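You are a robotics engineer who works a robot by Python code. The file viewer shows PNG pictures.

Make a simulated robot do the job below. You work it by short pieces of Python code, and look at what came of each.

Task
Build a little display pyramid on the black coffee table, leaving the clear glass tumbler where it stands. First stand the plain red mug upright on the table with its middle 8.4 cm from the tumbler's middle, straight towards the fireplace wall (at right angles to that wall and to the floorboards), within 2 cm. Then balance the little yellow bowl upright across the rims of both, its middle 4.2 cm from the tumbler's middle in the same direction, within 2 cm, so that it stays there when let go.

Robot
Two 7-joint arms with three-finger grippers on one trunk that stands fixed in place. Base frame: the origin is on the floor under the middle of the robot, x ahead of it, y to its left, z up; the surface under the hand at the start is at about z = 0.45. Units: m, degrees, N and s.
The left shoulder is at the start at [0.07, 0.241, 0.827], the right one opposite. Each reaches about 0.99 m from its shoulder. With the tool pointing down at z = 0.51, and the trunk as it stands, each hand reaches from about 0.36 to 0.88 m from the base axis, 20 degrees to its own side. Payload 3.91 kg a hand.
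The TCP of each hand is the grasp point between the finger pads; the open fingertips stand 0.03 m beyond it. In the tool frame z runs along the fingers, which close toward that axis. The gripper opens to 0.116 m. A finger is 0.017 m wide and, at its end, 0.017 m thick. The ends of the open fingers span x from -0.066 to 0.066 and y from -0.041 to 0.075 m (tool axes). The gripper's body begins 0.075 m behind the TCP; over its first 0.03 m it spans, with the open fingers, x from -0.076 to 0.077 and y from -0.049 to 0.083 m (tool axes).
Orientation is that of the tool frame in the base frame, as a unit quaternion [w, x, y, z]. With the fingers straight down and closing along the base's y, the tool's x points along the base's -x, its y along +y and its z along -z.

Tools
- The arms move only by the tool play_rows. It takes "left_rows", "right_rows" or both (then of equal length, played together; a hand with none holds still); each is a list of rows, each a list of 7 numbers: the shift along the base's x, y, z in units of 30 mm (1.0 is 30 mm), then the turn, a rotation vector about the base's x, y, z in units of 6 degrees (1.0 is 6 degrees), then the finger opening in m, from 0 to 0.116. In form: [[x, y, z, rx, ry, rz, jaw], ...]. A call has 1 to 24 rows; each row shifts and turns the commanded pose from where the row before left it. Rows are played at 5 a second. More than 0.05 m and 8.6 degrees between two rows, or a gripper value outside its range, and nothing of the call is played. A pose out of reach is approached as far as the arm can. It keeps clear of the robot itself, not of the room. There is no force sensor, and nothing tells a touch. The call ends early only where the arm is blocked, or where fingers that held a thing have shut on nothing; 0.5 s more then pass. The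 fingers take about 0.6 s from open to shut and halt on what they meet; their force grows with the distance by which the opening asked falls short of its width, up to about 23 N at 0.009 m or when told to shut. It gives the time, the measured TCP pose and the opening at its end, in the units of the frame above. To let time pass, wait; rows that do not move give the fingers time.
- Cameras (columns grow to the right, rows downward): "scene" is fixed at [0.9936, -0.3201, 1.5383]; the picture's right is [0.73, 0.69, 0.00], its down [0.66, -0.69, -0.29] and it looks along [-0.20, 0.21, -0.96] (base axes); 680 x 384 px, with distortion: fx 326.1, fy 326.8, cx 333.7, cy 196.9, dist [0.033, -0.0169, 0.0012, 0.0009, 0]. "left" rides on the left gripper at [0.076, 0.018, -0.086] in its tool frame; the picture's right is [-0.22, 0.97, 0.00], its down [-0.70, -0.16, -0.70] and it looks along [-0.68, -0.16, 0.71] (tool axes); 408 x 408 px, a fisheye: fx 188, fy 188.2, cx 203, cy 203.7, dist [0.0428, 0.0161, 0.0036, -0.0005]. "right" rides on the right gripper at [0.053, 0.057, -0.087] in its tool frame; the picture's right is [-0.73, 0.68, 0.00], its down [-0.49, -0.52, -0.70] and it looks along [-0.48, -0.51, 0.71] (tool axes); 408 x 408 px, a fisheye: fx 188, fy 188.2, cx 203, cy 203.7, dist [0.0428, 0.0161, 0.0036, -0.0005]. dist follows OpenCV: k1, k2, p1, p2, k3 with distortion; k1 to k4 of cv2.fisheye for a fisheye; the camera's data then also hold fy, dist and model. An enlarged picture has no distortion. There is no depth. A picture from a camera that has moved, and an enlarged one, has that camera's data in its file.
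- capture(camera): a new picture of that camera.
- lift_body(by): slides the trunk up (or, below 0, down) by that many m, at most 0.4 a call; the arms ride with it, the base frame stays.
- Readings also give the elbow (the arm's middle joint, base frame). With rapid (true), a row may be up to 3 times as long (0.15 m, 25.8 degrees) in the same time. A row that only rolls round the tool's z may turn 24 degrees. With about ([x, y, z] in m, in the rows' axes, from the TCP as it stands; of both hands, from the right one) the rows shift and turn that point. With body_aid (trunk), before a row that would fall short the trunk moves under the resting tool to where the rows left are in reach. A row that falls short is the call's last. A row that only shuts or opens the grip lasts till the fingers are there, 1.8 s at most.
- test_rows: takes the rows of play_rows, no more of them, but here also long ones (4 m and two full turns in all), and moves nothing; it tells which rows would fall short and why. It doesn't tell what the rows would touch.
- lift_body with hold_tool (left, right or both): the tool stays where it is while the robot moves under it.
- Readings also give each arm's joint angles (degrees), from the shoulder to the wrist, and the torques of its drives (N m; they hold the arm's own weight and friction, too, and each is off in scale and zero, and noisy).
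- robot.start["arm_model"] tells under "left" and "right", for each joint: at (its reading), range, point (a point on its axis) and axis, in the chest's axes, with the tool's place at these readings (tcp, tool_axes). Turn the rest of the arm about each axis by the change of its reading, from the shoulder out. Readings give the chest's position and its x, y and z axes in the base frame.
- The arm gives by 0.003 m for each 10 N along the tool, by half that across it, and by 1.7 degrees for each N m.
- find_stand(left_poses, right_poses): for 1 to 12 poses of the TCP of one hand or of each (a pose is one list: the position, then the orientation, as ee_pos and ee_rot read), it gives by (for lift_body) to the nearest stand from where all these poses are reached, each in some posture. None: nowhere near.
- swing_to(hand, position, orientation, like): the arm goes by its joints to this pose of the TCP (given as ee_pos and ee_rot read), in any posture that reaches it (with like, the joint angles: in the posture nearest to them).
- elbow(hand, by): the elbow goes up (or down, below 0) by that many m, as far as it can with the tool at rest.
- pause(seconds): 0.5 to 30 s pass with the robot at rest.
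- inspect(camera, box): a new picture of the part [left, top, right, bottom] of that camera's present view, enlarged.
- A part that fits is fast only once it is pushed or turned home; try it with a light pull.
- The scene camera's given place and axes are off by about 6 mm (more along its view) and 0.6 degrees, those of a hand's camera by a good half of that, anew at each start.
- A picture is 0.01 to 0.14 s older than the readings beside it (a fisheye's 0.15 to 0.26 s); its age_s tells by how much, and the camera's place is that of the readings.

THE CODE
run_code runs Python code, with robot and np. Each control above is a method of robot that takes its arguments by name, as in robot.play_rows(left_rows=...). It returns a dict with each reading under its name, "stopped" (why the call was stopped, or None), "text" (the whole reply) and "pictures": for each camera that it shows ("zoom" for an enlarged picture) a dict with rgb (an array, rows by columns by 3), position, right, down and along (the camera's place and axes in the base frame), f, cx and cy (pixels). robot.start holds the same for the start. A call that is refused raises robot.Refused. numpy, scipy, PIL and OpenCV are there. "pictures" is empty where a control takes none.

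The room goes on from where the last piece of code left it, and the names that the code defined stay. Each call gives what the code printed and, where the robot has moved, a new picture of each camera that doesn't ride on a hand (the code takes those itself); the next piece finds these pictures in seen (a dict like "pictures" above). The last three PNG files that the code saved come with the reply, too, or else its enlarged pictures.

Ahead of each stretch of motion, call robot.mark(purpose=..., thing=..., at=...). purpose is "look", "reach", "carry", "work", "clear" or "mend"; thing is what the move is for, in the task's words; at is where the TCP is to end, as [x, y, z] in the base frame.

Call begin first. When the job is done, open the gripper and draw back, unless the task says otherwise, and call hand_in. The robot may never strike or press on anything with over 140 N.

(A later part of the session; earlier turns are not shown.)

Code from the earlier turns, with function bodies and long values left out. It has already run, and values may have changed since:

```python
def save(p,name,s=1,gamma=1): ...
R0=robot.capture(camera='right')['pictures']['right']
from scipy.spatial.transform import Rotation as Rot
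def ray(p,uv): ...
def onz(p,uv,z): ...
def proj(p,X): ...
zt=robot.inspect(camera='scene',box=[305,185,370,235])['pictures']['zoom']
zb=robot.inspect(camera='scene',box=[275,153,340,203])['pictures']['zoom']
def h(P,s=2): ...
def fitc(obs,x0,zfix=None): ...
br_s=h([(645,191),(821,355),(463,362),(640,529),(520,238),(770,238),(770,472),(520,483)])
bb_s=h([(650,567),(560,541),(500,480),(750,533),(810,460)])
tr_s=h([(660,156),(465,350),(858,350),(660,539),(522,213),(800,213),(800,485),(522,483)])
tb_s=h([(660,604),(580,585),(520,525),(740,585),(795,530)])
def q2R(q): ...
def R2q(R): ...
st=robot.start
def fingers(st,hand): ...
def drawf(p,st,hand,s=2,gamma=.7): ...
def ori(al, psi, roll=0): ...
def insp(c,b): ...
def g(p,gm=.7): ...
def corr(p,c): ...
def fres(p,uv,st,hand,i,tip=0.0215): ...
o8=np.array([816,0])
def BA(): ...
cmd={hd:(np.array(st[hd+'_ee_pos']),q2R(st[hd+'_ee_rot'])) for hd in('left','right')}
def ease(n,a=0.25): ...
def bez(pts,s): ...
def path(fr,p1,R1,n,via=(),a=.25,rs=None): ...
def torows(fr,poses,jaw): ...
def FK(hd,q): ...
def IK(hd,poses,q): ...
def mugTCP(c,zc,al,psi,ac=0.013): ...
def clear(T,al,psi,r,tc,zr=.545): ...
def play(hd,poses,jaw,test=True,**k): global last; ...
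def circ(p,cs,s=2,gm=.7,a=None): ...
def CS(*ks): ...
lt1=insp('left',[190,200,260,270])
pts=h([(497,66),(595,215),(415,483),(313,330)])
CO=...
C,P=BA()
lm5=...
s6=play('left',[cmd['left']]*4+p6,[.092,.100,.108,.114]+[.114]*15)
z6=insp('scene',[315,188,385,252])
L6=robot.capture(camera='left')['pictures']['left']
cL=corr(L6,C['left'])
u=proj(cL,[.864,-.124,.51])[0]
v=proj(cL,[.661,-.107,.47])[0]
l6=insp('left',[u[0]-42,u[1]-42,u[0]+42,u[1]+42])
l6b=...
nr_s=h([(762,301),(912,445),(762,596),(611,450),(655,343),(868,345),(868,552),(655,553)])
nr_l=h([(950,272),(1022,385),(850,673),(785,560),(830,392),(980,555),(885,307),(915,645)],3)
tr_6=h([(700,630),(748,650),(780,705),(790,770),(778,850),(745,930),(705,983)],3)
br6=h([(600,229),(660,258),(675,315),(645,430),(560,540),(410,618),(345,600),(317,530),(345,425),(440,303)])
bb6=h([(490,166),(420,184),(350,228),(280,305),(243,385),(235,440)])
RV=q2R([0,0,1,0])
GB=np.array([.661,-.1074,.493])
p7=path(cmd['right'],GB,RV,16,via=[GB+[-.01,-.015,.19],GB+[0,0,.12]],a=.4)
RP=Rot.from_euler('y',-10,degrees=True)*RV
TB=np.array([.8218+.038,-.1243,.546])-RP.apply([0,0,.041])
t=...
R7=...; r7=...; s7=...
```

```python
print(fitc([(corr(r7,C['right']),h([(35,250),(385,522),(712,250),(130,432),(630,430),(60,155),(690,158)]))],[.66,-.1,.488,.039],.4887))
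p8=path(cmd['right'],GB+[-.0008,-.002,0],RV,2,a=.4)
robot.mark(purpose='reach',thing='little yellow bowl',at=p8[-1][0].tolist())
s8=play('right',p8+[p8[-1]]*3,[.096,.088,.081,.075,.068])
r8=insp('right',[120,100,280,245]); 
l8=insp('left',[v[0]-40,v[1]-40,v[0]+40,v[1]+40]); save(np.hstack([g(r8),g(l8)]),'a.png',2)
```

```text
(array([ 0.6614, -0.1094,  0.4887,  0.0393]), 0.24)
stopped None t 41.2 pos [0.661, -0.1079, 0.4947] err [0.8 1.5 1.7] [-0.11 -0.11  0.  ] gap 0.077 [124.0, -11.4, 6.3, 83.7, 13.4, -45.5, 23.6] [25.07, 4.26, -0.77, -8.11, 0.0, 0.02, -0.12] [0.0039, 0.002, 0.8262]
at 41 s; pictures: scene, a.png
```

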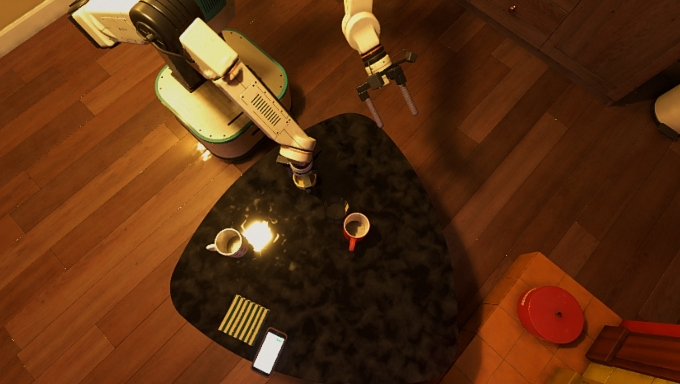

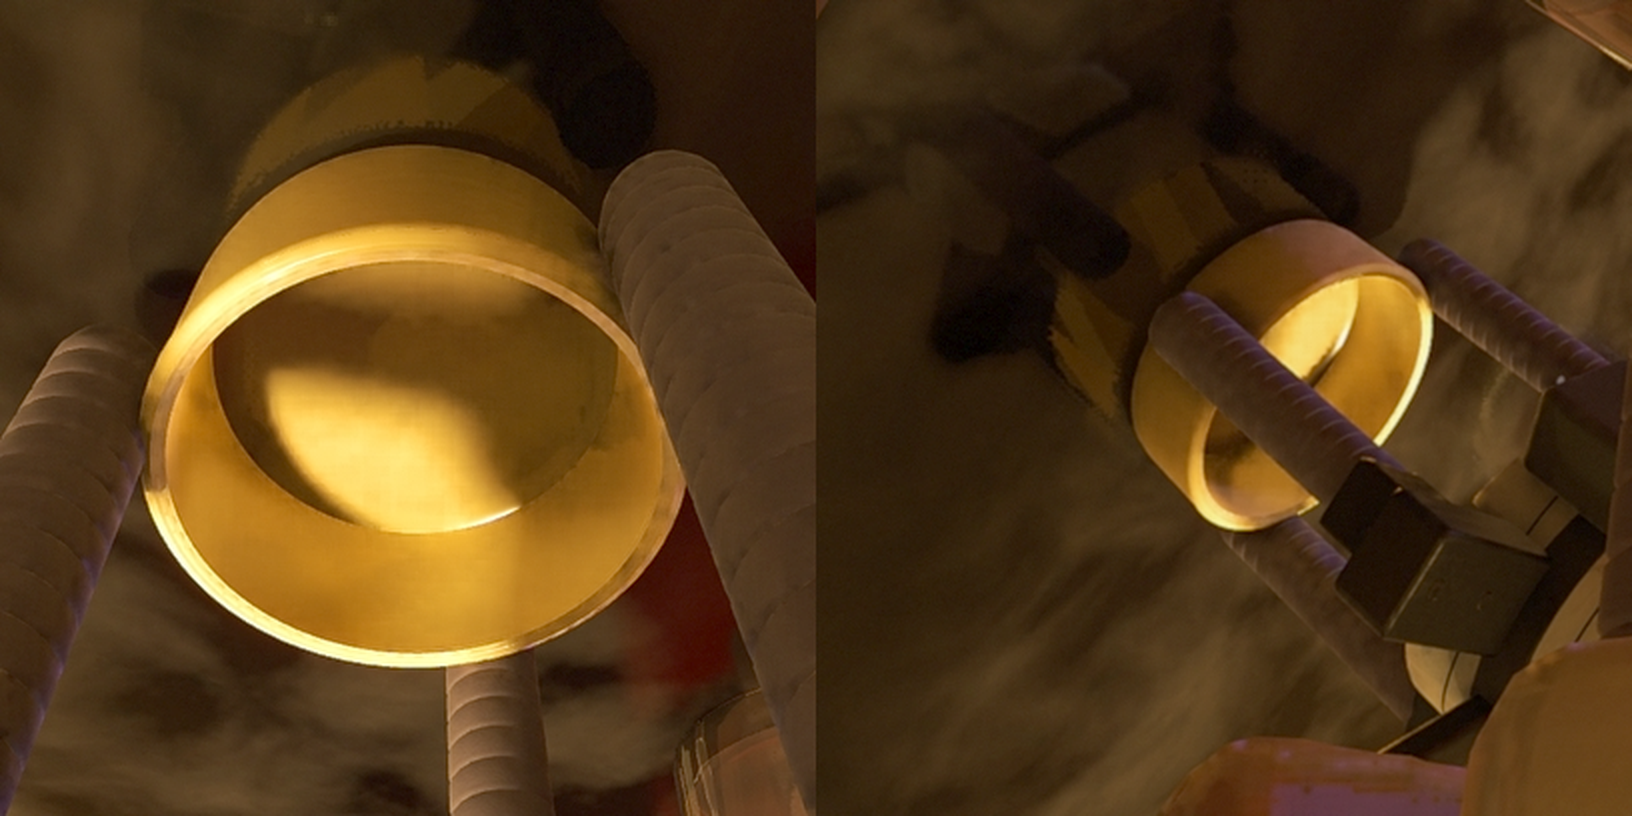

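```python
BZ=.0427
TB=np.array([.8218+.038,-.1243,.5458])-RP.apply([0,0,BZ]); print(TB)
H=TB+[-.001,0,.012]; g0=cmd['right'][0]
p9=path(cmd['right'],H,RP,19,via=[g0+[0,0,.17],H+[-.11,0,.05],H+[-.012,0,.04]],a=.35)
print(np.round([(p+R.apply([0,0,BZ]))[[0,2]] for p,R in p9],3).tolist())
robot.mark(purpose='carry',thing='little yellow bowl',at=TB.tolist())
s9=play('right',p9,.068)
r9=insp('right',[120,100,280,245]); l9=insp('left',[u[0]-35,u[1]-42,u[0]+49,u[1]+42]); save(np.hstack([g(r9),g(l9)]),'a.png',2)
NM=(.9062,-.1237,.5469,.0383)
R9=robot.capture(camera='right')['pictures']['right']; r9b=insp('right',[120,60,300,240])
save(np.hstack([circ(corr(R9,C['right']),CS('tr')+[NM]),circ(corr(r9b,C['right']),CS('tr')+[NM])]),'b.png')
z9=insp('scene',[305,178,395,258]); save(z9,'c.png',2,.7)
```

```text
[ 0.85238522 -0.1243      0.58785129]
[[0.66, 0.453], [0.661, 0.46], [0.661, 0.472], [0.663, 0.488], [0.666, 0.507], [0.671, 0.527], [0.679, 0.547], [0.692, 0.565], [0.708, 0.58], [0.727, 0.59], [0.749, 0.595], [0.771, 0.596], [0.792, 0.594], [0.813, 0.59], [0.831, 0.583], [0.845, 0.575], [0.854, 0.567], [0.858, 0.56], [0.859, 0.558]]
stopped stopped in row 9 (right hand): the held thing left the tool; the commanded pose is now the measured one t 43.3 pos [0.6951, -0.1137, 0.6149] err [-156.3   10.6   15. ] [-0.23  5.64 -0.02] gap 0.0683 [134.3, -9.5, 7.2, 81.7, 15.4, -55.4, 26.1] [25.44, 5.05, -0.12, -9.64, 0.11, 0.37, -0.16] [0.004, 0.0019, 0.8262]
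at 43 s; pictures: scene, a.png, b.png, c.png
```

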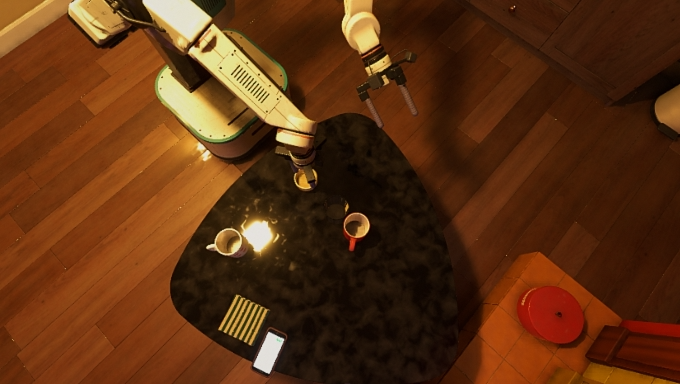

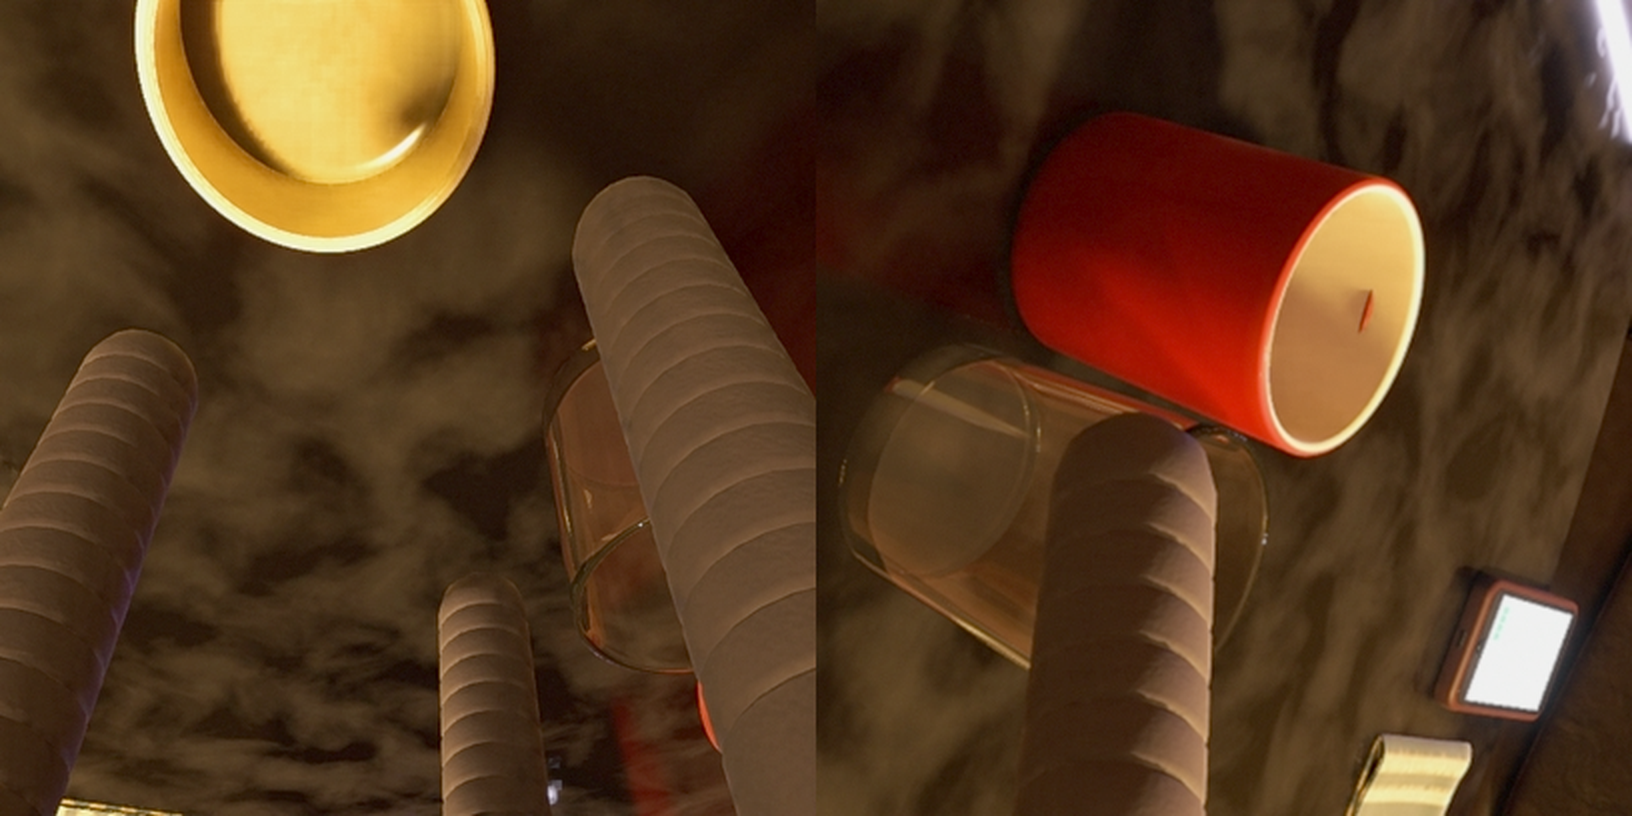

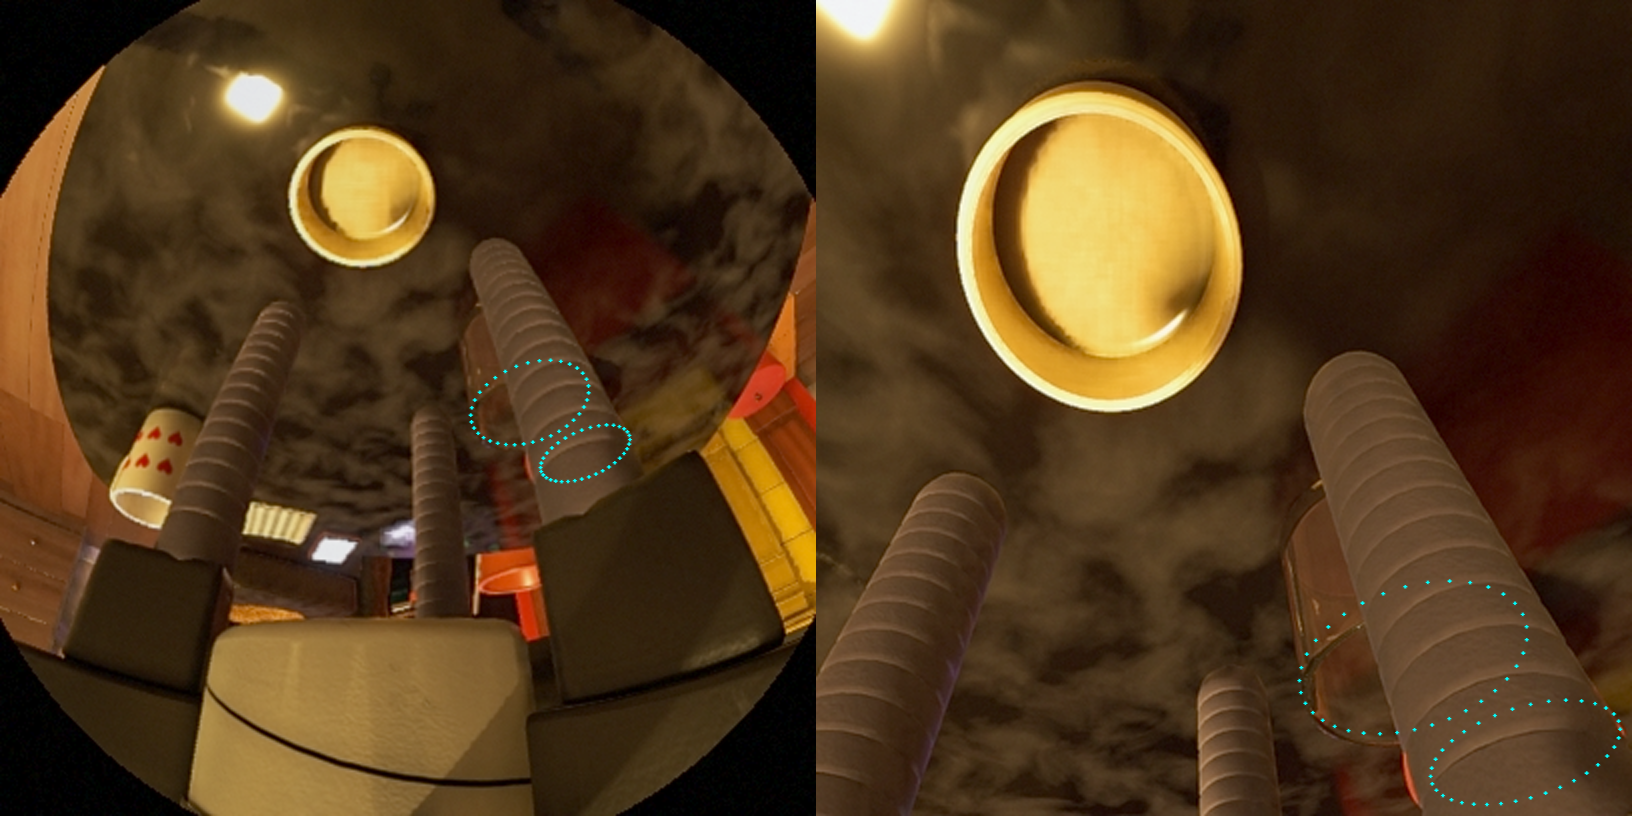

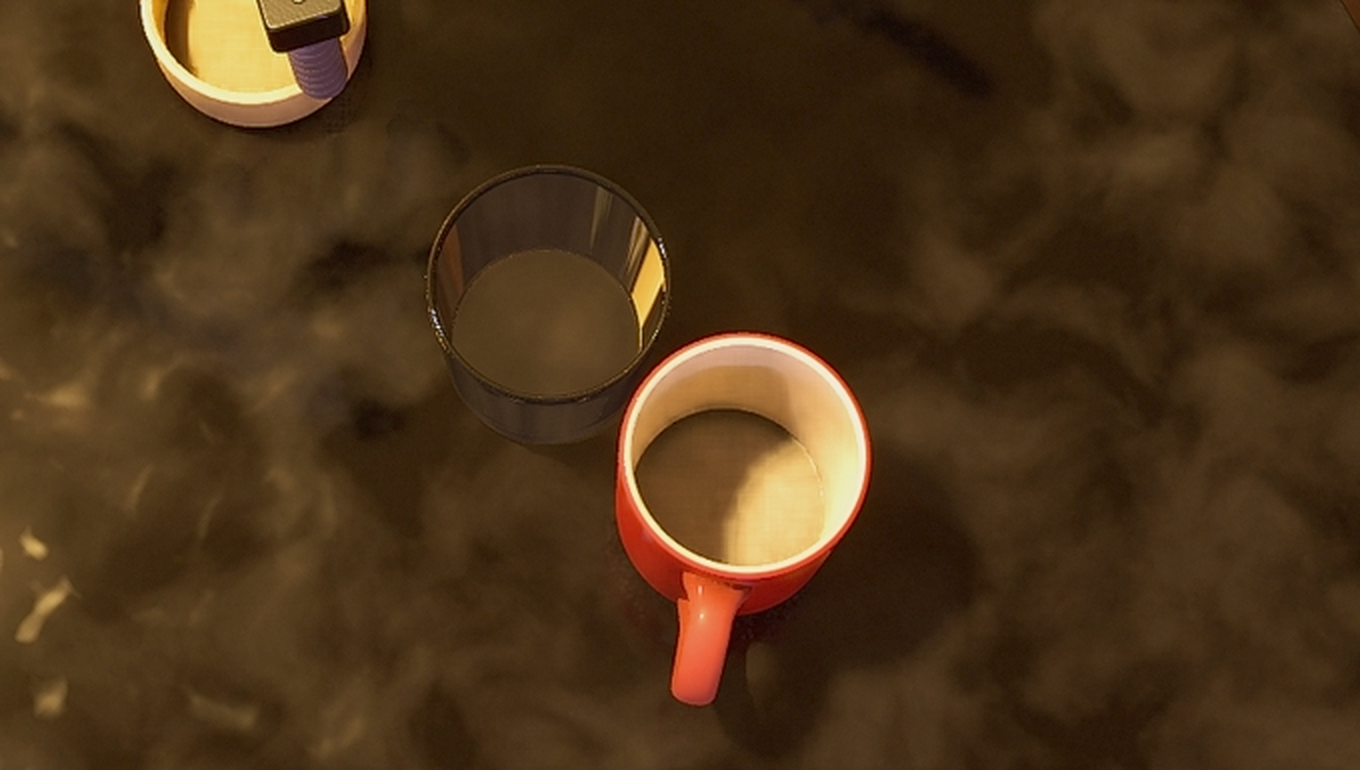

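```python
print(s9['text']); print(s8['text'])
b9=h(np.array([(1085,88),(956,235),(1115,413),(1242,260),(995,132),(1195,140),(1205,368),(1000,358)])-o8)
print(fitc([(corr(r9b,C['right']),b9)],[.66,-.1,.488,.039],.4887))
l9b=insp('left',[v[0]-28,v[1]-28,v[0]+28,v[1]+28]); save(np.hstack([g(l6b),g(l9b)]),'a.png',2)
zb9=insp('scene',[275,153,340,203]); save(zb9,'b.png',2,.7)
save(np.hstack([drawf(corr(r8,C['right']),s8,'right'),drawf(corr(l8,C['left']),s8,'right')]),'c.png')
```

```text
t: 43.3
left_ee_pos: [0.7802, 0.1704, 0.7209]
left_ee_rot: [0.357, 0.672, 0.574, 0.302]
left_finger_gap: 0.1136
left_joint angles: [139.6, 22.3, 24.3, 103.0, -129.0, -25.0, 25.1]
left_joint torques: [36.94, -0.36, 6.38, -6.6, -0.01, -0.3, 0.05]
left_elbow: [0.3195, 0.3689, 1.0755]
right_ee_pos: [0.6951, -0.1137, 0.6149]
right_ee_rot: [0.038, 0.0, 0.999, -0.002]
right_finger_gap: 0.0683
right_joint angles: [134.3, -9.5, 7.2, 81.7, 15.4, -55.4, 26.1]
right_joint torques: [25.44, 5.05, -0.12, -9.64, 0.11, 0.37, -0.16]
right_elbow: [0.3514, -0.1763, 1.0598]
right joints allow a turn about the tool's z of: [50.0, -250.0]
trunk travel left (down, up): [-0.364, 0.476]
chest position: [0.004, 0.0019, 0.8262]
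chest axes: [[1.0, 0.0, -0.0047], [0.0, 1.0, -0.0008], [0.0047, 0.0008, 1.0]]
stopped in row 9 (right hand): the held thing left the tool; the commanded pose is now the measured one
t: 41.2
left_ee_pos: [0.7801, 0.1705, 0.7211]
left_ee_rot: [0.357, 0.673, 0.574, 0.302]
left_finger_gap: 0.1136
left_joint angles: [139.6, 22.3, 24.3, 103.0, -129.0, -25.0, 25.1]
left_joint torques: [36.6, 0.07, 6.55, -6.62, -0.13, -0.33, -0.01]
left_elbow: [0.3195, 0.3689, 1.0755]
right_ee_pos: [0.661, -0.1079, 0.4947]
right_ee_rot: [0.001, 0.0, 1.0, -0.001]
right_finger_gap: 0.077
right_joint angles: [124.0, -11.4, 6.3, 83.7, 13.4, -45.5, 23.6]
right_joint torques: [25.07, 4.26, -0.77, -8.11, 0.0, 0.02, -0.12]
right_elbow: [0.3877, -0.1641, 1.0005]
right joints allow a turn about the tool's z of: [50.0, -250.0]
trunk travel left (down, up): [-0.364, 0.476]
chest position: [0.0039, 0.002, 0.8262]
chest axes: [[1.0, 0.0001, -0.0046], [-0.0001, 1.0, -0.0008], [0.0046, 0.0008, 1.0]]
(array([ 0.6715, -0.1128,  0.4887,  0.04  ]), 0.2)
at 43 s; pictures: a.png, b.png, c.png
```

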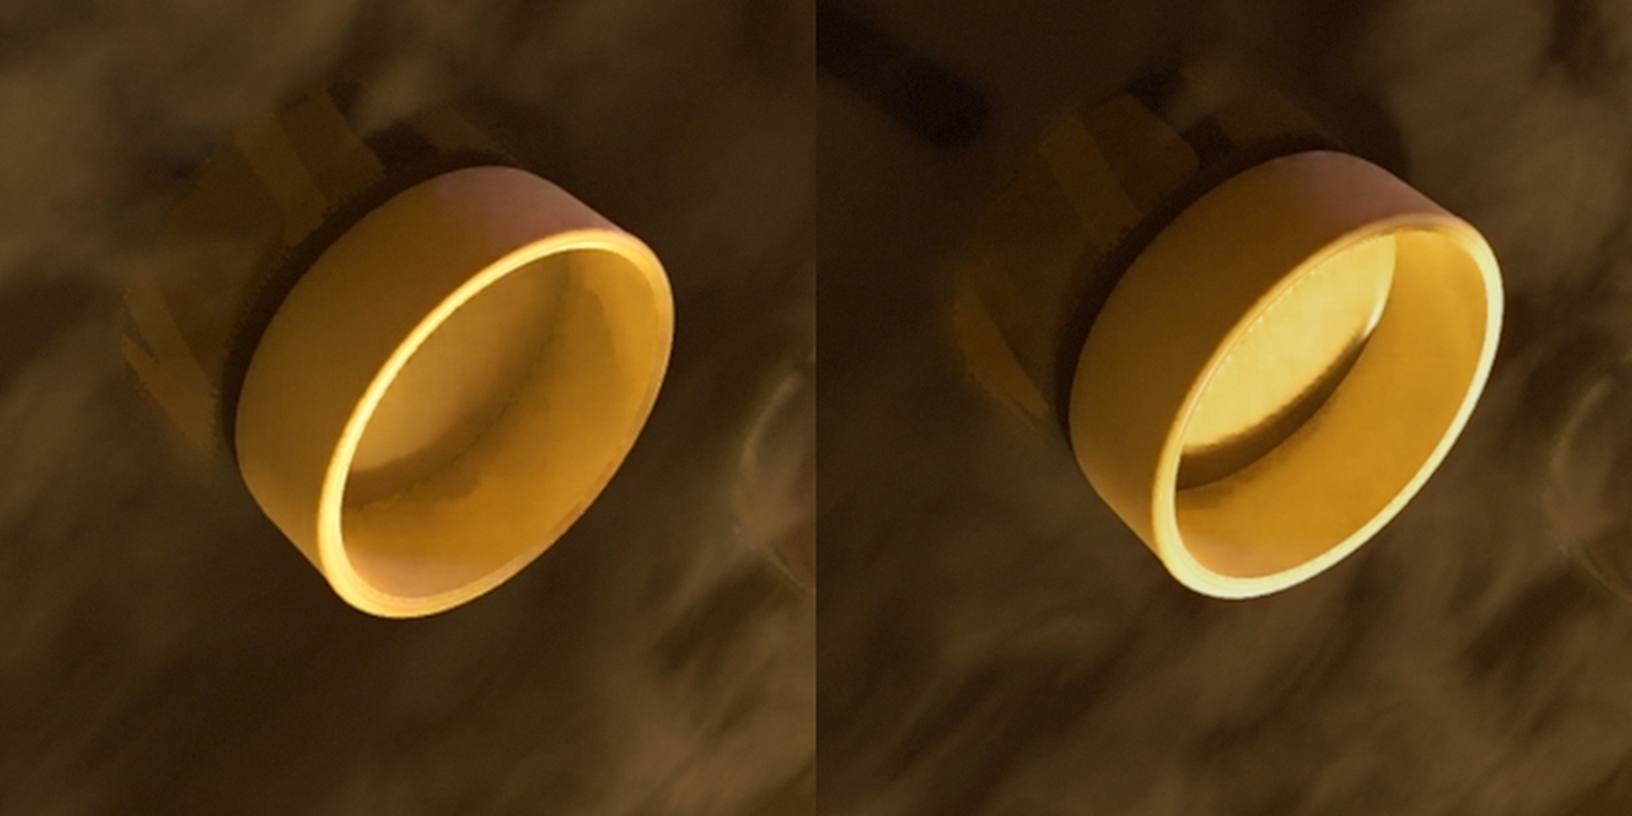

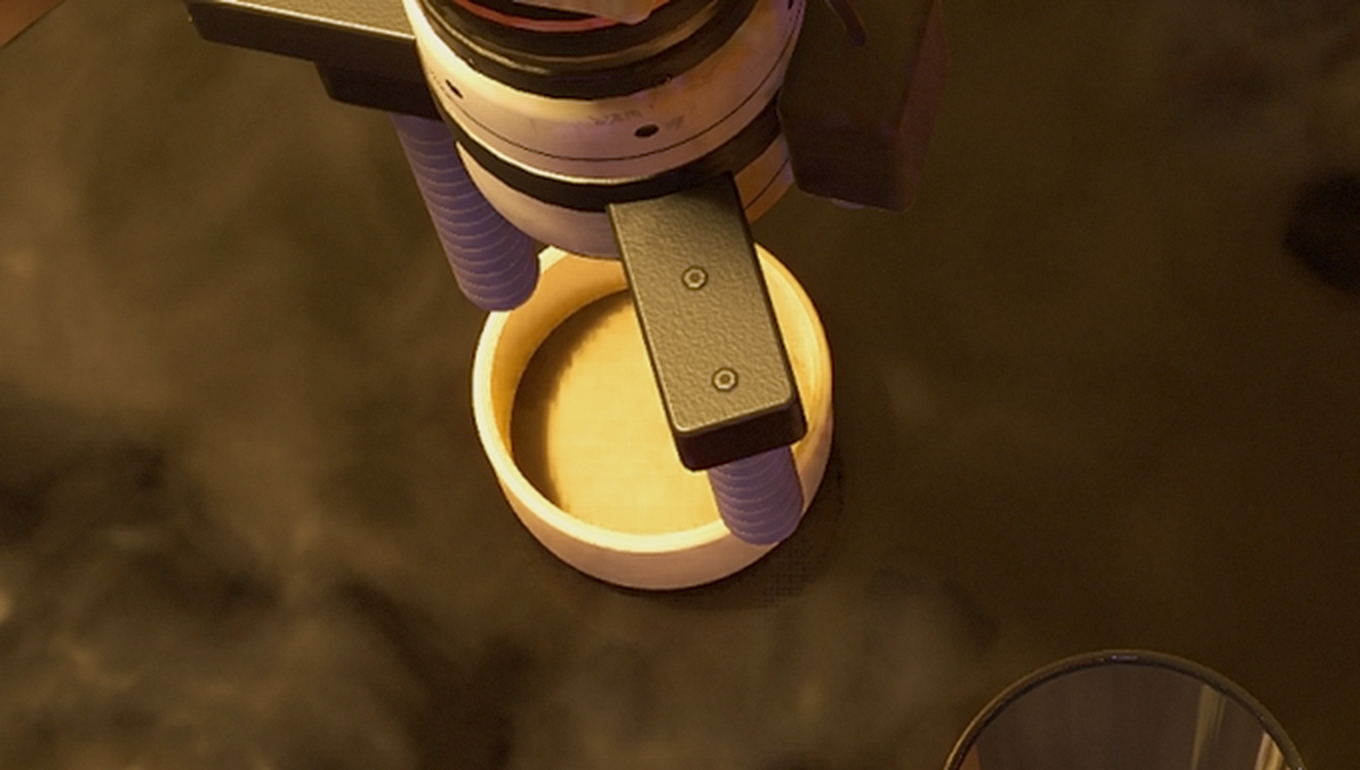

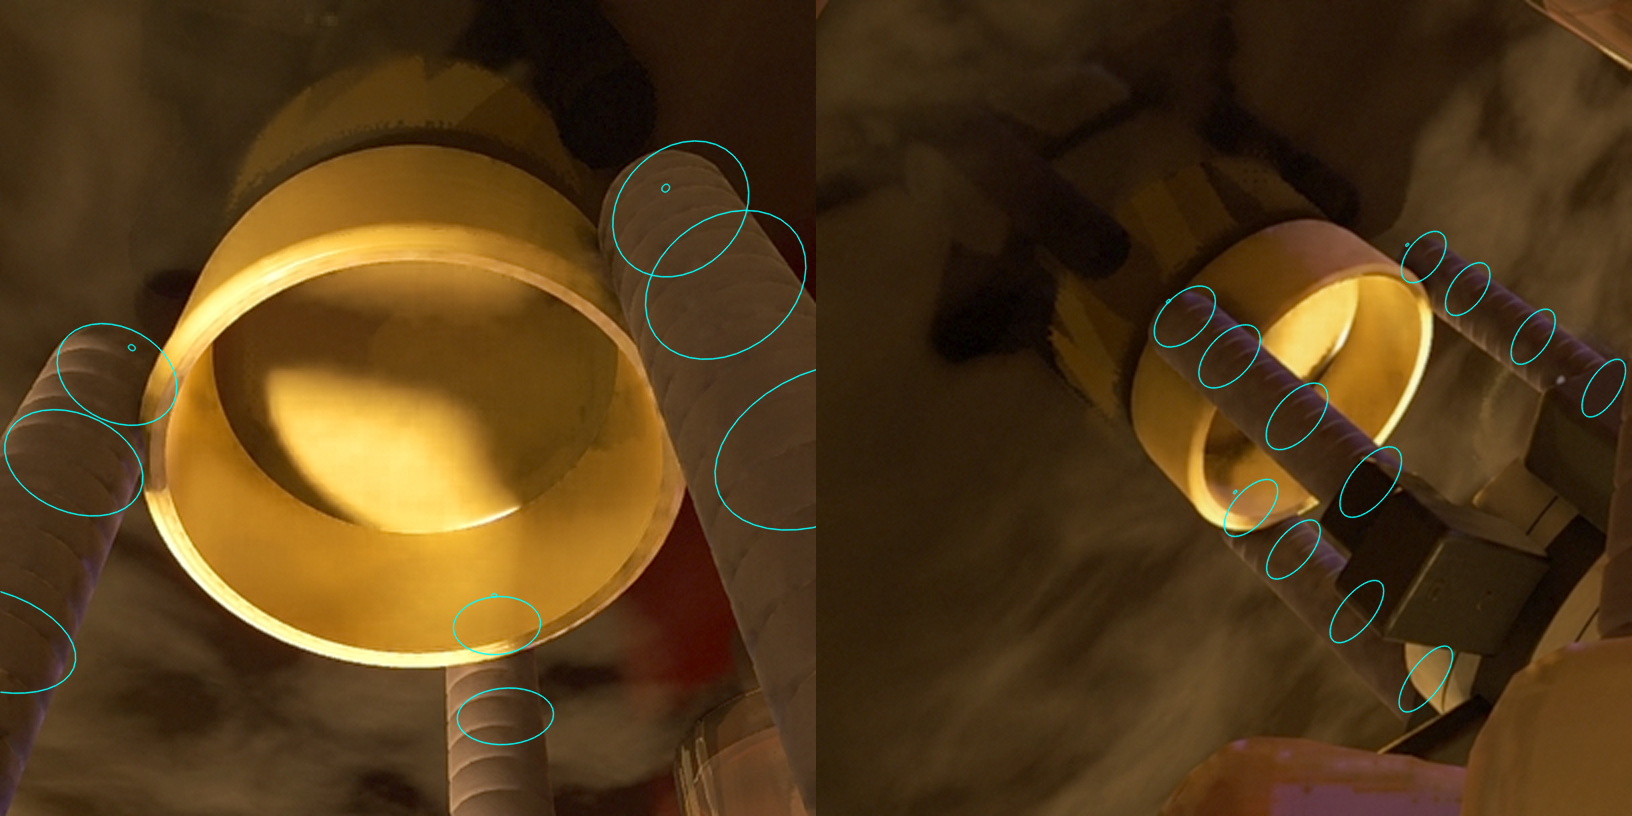

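```python
for p,s in((R0,st),(r7,s7),(r8,s8),(r9,s9)):
    R=q2R(s['right_ee_rot']); print(np.round(R.inv().apply(p['position']-s['right_ee_pos']),4),np.round(R.inv().apply(p['along']),4))
bs9=h([(472,385),(490,312),(650,553),(520,488),(580,538),(832,375),(810,295),(765,248)])
bl9=h(np.array([(1430,213),(1490,245),(1503,305),(1472,415),(1385,527),(1240,600),(1180,585),(1152,520)])-o8)
print(fitc([(corr(zb9,C['scene']),bs9)],[.66,-.1,.488,.039],.4887),fitc([(corr(zb9,C['scene']),bs9),(corr(l9b,C['left']),bl9)],[.66,-.1,.488,.039]))
save(np.hstack([drawf(corr(r9,C['right']),s9,'right'),drawf(corr(R7,C['right']),s7,'right')]),'c.png')
```

```text
[ 0.0533  0.0592 -0.0862] [-0.4759 -0.5129  0.7144]
[ 0.053   0.0569 -0.0879] [-0.4763 -0.513   0.7141]
[ 0.0537  0.0569 -0.086 ] [-0.4782 -0.5122  0.7134]
[ 0.0531  0.0565 -0.0868] [-0.4762 -0.5099  0.7164]
(array([ 0.6665, -0.1093,  0.4887,  0.0394]), 0.55) (array([ 0.6654, -0.1091,  0.4887,  0.0395]), 0.64)
at 43 s; pictures: c.png
```

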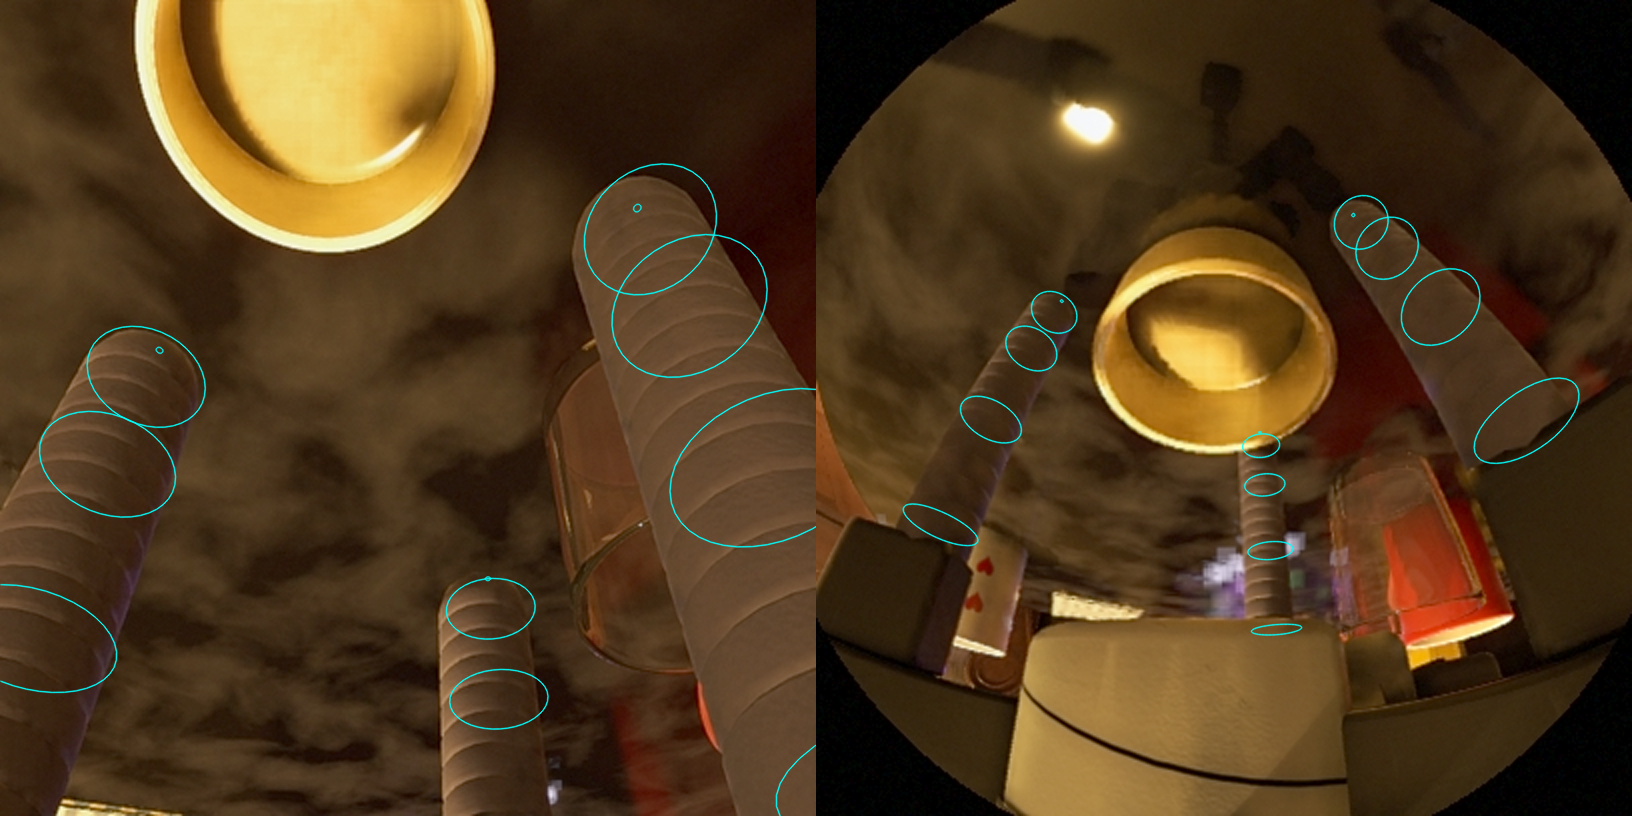

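```python
GB=np.array([.6653,-.1098,.4855])
p10=path(cmd['right'],GB,RV,11,via=[GB+[0,0,.08]],a=.4)
robot.mark(purpose='mend',thing='little yellow bowl',at=GB.tolist())
s10=play('right',p10,[.09,.104]+[.104]*9)
if np.linalg.norm(s10['right_ee_pos']-GB)<.004:
    s11=play('right',[p10[-1]]*6,[.094,.084,.077,.068,0,0])
r11=insp('right',[120,100,280,245]); 
l11=insp('left',[v[0]-40,v[1]-40,v[0]+40,v[1]+40]); save(np.hstack([g(r11),g(l11)]),'a.png',2)
```

```text
stopped None t 45.8 pos [0.6651, -0.1109, 0.486] err [-0.2 -1.1  0.5] [ 0.23 -0.11 -0.11] gap 0.1044 [122.4, -10.7, 6.2, 82.2, 13.1, -45.7, 23.4] [26.78, 4.2, 0.5, -7.86, 0.01, 0.14, -0.18] [0.004, 0.0019, 0.8262]
stopped None t 48.0 pos [0.6651, -0.1108, 0.4863] err [-0.2 -1.   0.8] [ 0.11  0.23 -0.11] gap 0.0769 [122.4, -10.8, 6.1, 82.0, 13.1, -46.1, 23.6] [26.13, 4.68, -0.2, -8.26, 0.04, 0.02, -0.12] [0.004, 0.0019, 0.8262]
at 48 s; pictures: scene, a.png
```

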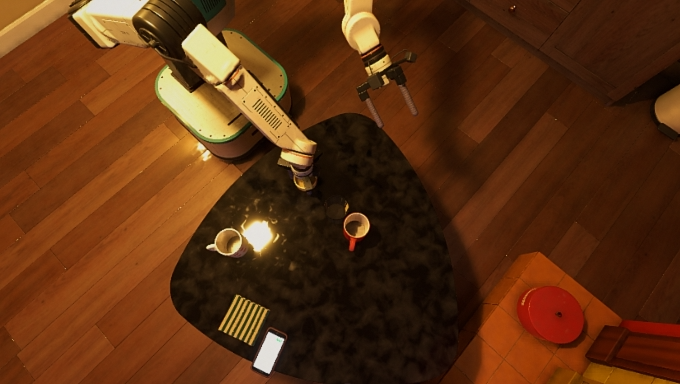

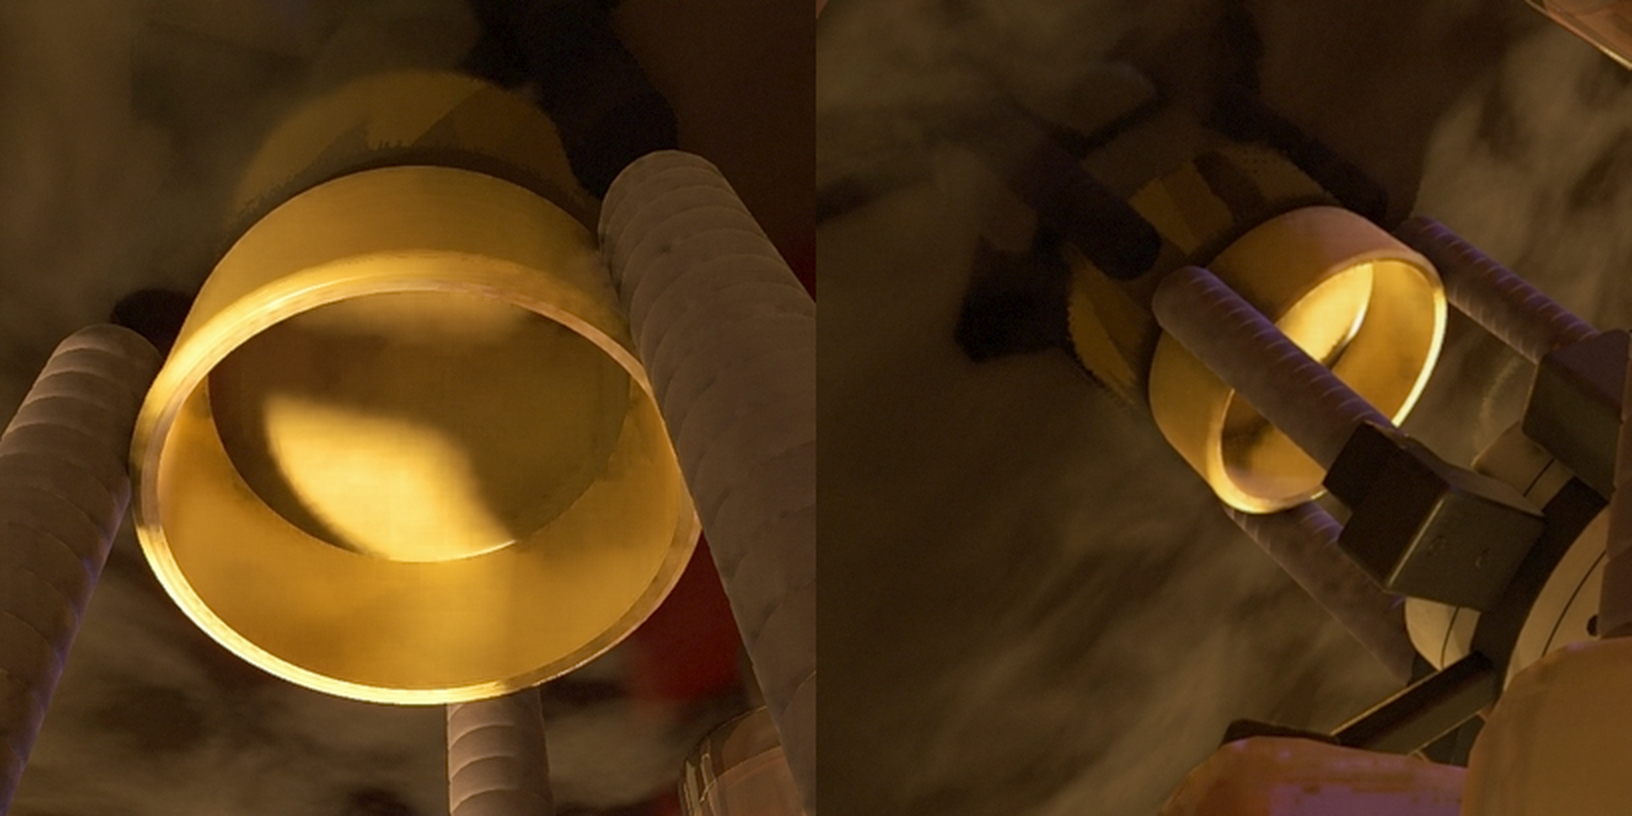

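```python
p12=path(cmd['right'],GB+[0,0,.012],RV,4,a=.45)
robot.mark(purpose='carry',thing='little yellow bowl',at=[.854,-.1243,.58])
s12=play('right',p12,0)
r12=insp('right',[120,100,280,245]); s13=robot.pause(seconds=1.0); r13=insp('right',[120,100,280,245]); print(s13['right_finger_gap'],s13['t'])
save(np.hstack([g(r12),g(r13)]),'a.png',2)
```

```text
stopped None t 49.3 pos [0.6647, -0.11, 0.4977] err [-0.6 -0.2  0.2] [ 0.11  0.23 -0.11] gap 0.0769 [123.7, -10.7, 6.4, 82.3, 13.5, -47.2, 24.0] [26.12, 4.65, -0.04, -8.3, 0.16, -0.03, -0.16] [0.0041, 0.0019, 0.8262]
0.0769 50.3
at 50 s; pictures: scene, a.png
```

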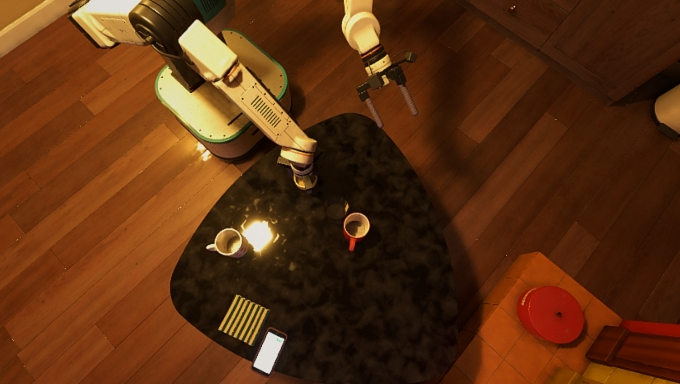

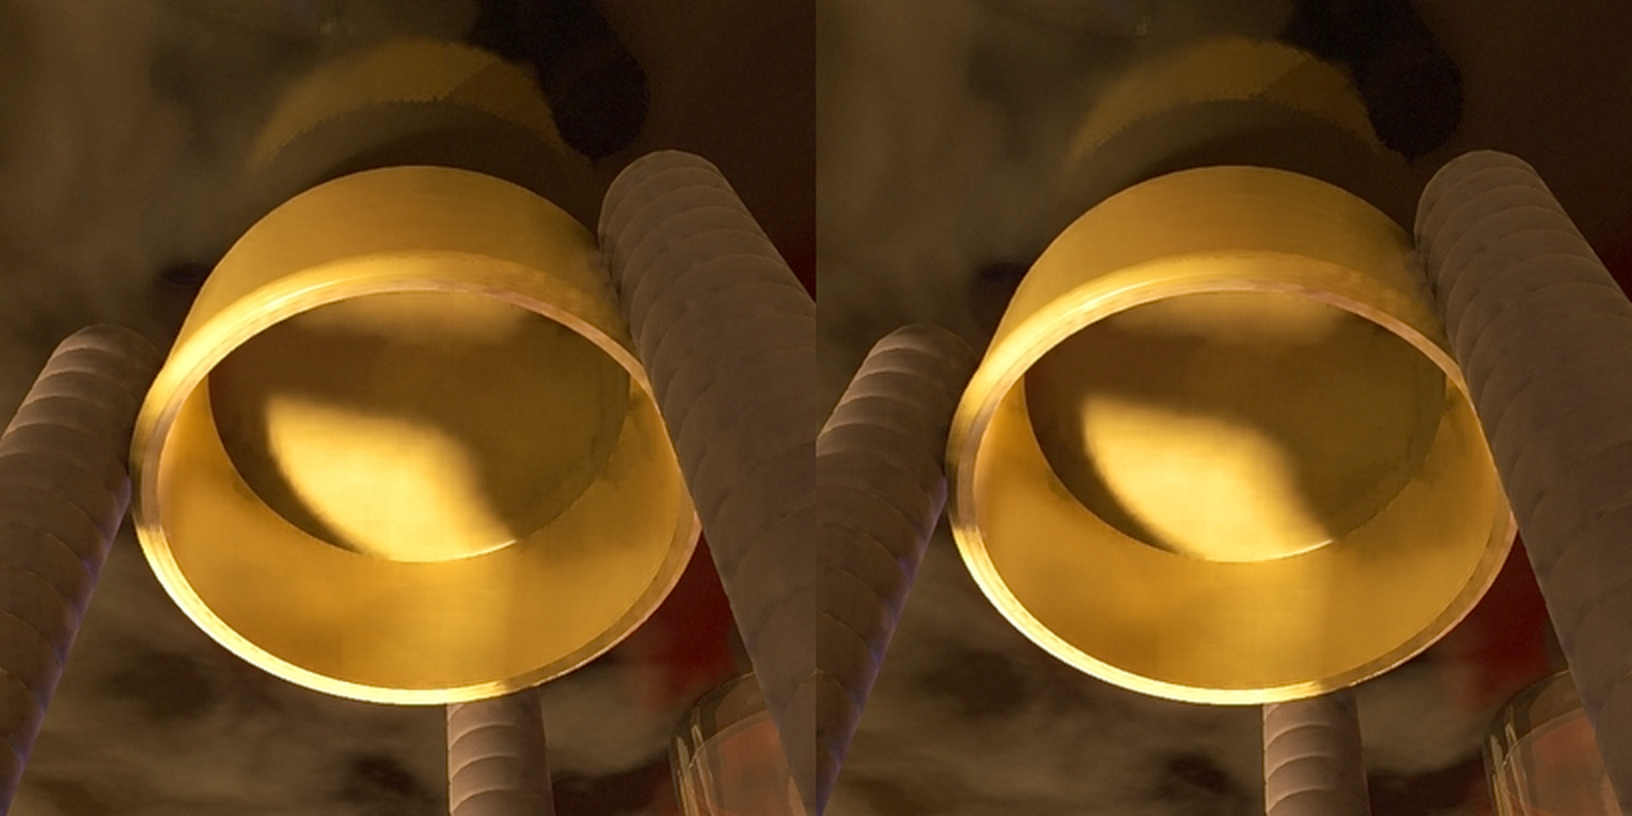

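```python
BZ=.0345
TB=np.array([.8218+.038,-.1243,.5458])-RP.apply([0,0,BZ]); print(TB)
H=TB+[-.001,0,.012]; g0=cmd['right'][0]
p14=path(cmd['right'],H,RP,24,via=[g0+[0,0,.14],H+[-.12,0,.04],H+[-.012,0,.03]],a=.35)
print(np.round([(p+R.apply([0,0,BZ]))[[0,2]] for p,R in p14],3).tolist())
robot.mark(purpose='carry',thing='little yellow bowl',at=TB.tolist())
s14=play('right',p14,0)
r14=insp('right',[120,100,280,245]); l14=insp('left',[u[0]-30,u[1]-35,u[0]+45,u[1]+40]); save(np.hstack([g(r14),g(l14)]),'a.png',2)
z14=insp('scene',[310,183,390,253]); save(z14,'c.png',2,.7)
```

```text
[ 0.85380914 -0.1243      0.57977587]
[[0.665, 0.464], [0.665, 0.469], [0.666, 0.476], [0.667, 0.485], [0.668, 0.497], [0.67, 0.51], [0.674, 0.524], [0.679, 0.539], [0.687, 0.552], [0.698, 0.564], [0.711, 0.573], [0.725, 0.58], [0.74, 0.584], [0.756, 0.586], [0.772, 0.587], [0.788, 0.586], [0.803, 0.584], [0.818, 0.581], [0.831, 0.577], [0.842, 0.572], [0.85, 0.567], [0.856, 0.563], [0.858, 0.559], [0.859, 0.558]]
stopped None t 56.2 pos [0.851, -0.124, 0.5927] err [-1.8  0.3  0.9] [0.1  0.02 0.12] gap 0.0769 [106.1, -8.0, 4.4, 32.2, 17.2, -75.1, 31.0] [31.67, 2.88, 1.25, -11.82, 0.21, 0.24, -0.09] [0.0044, 0.0018, 0.8262]
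at 56 s; pictures: scene, a.png, c.png
```

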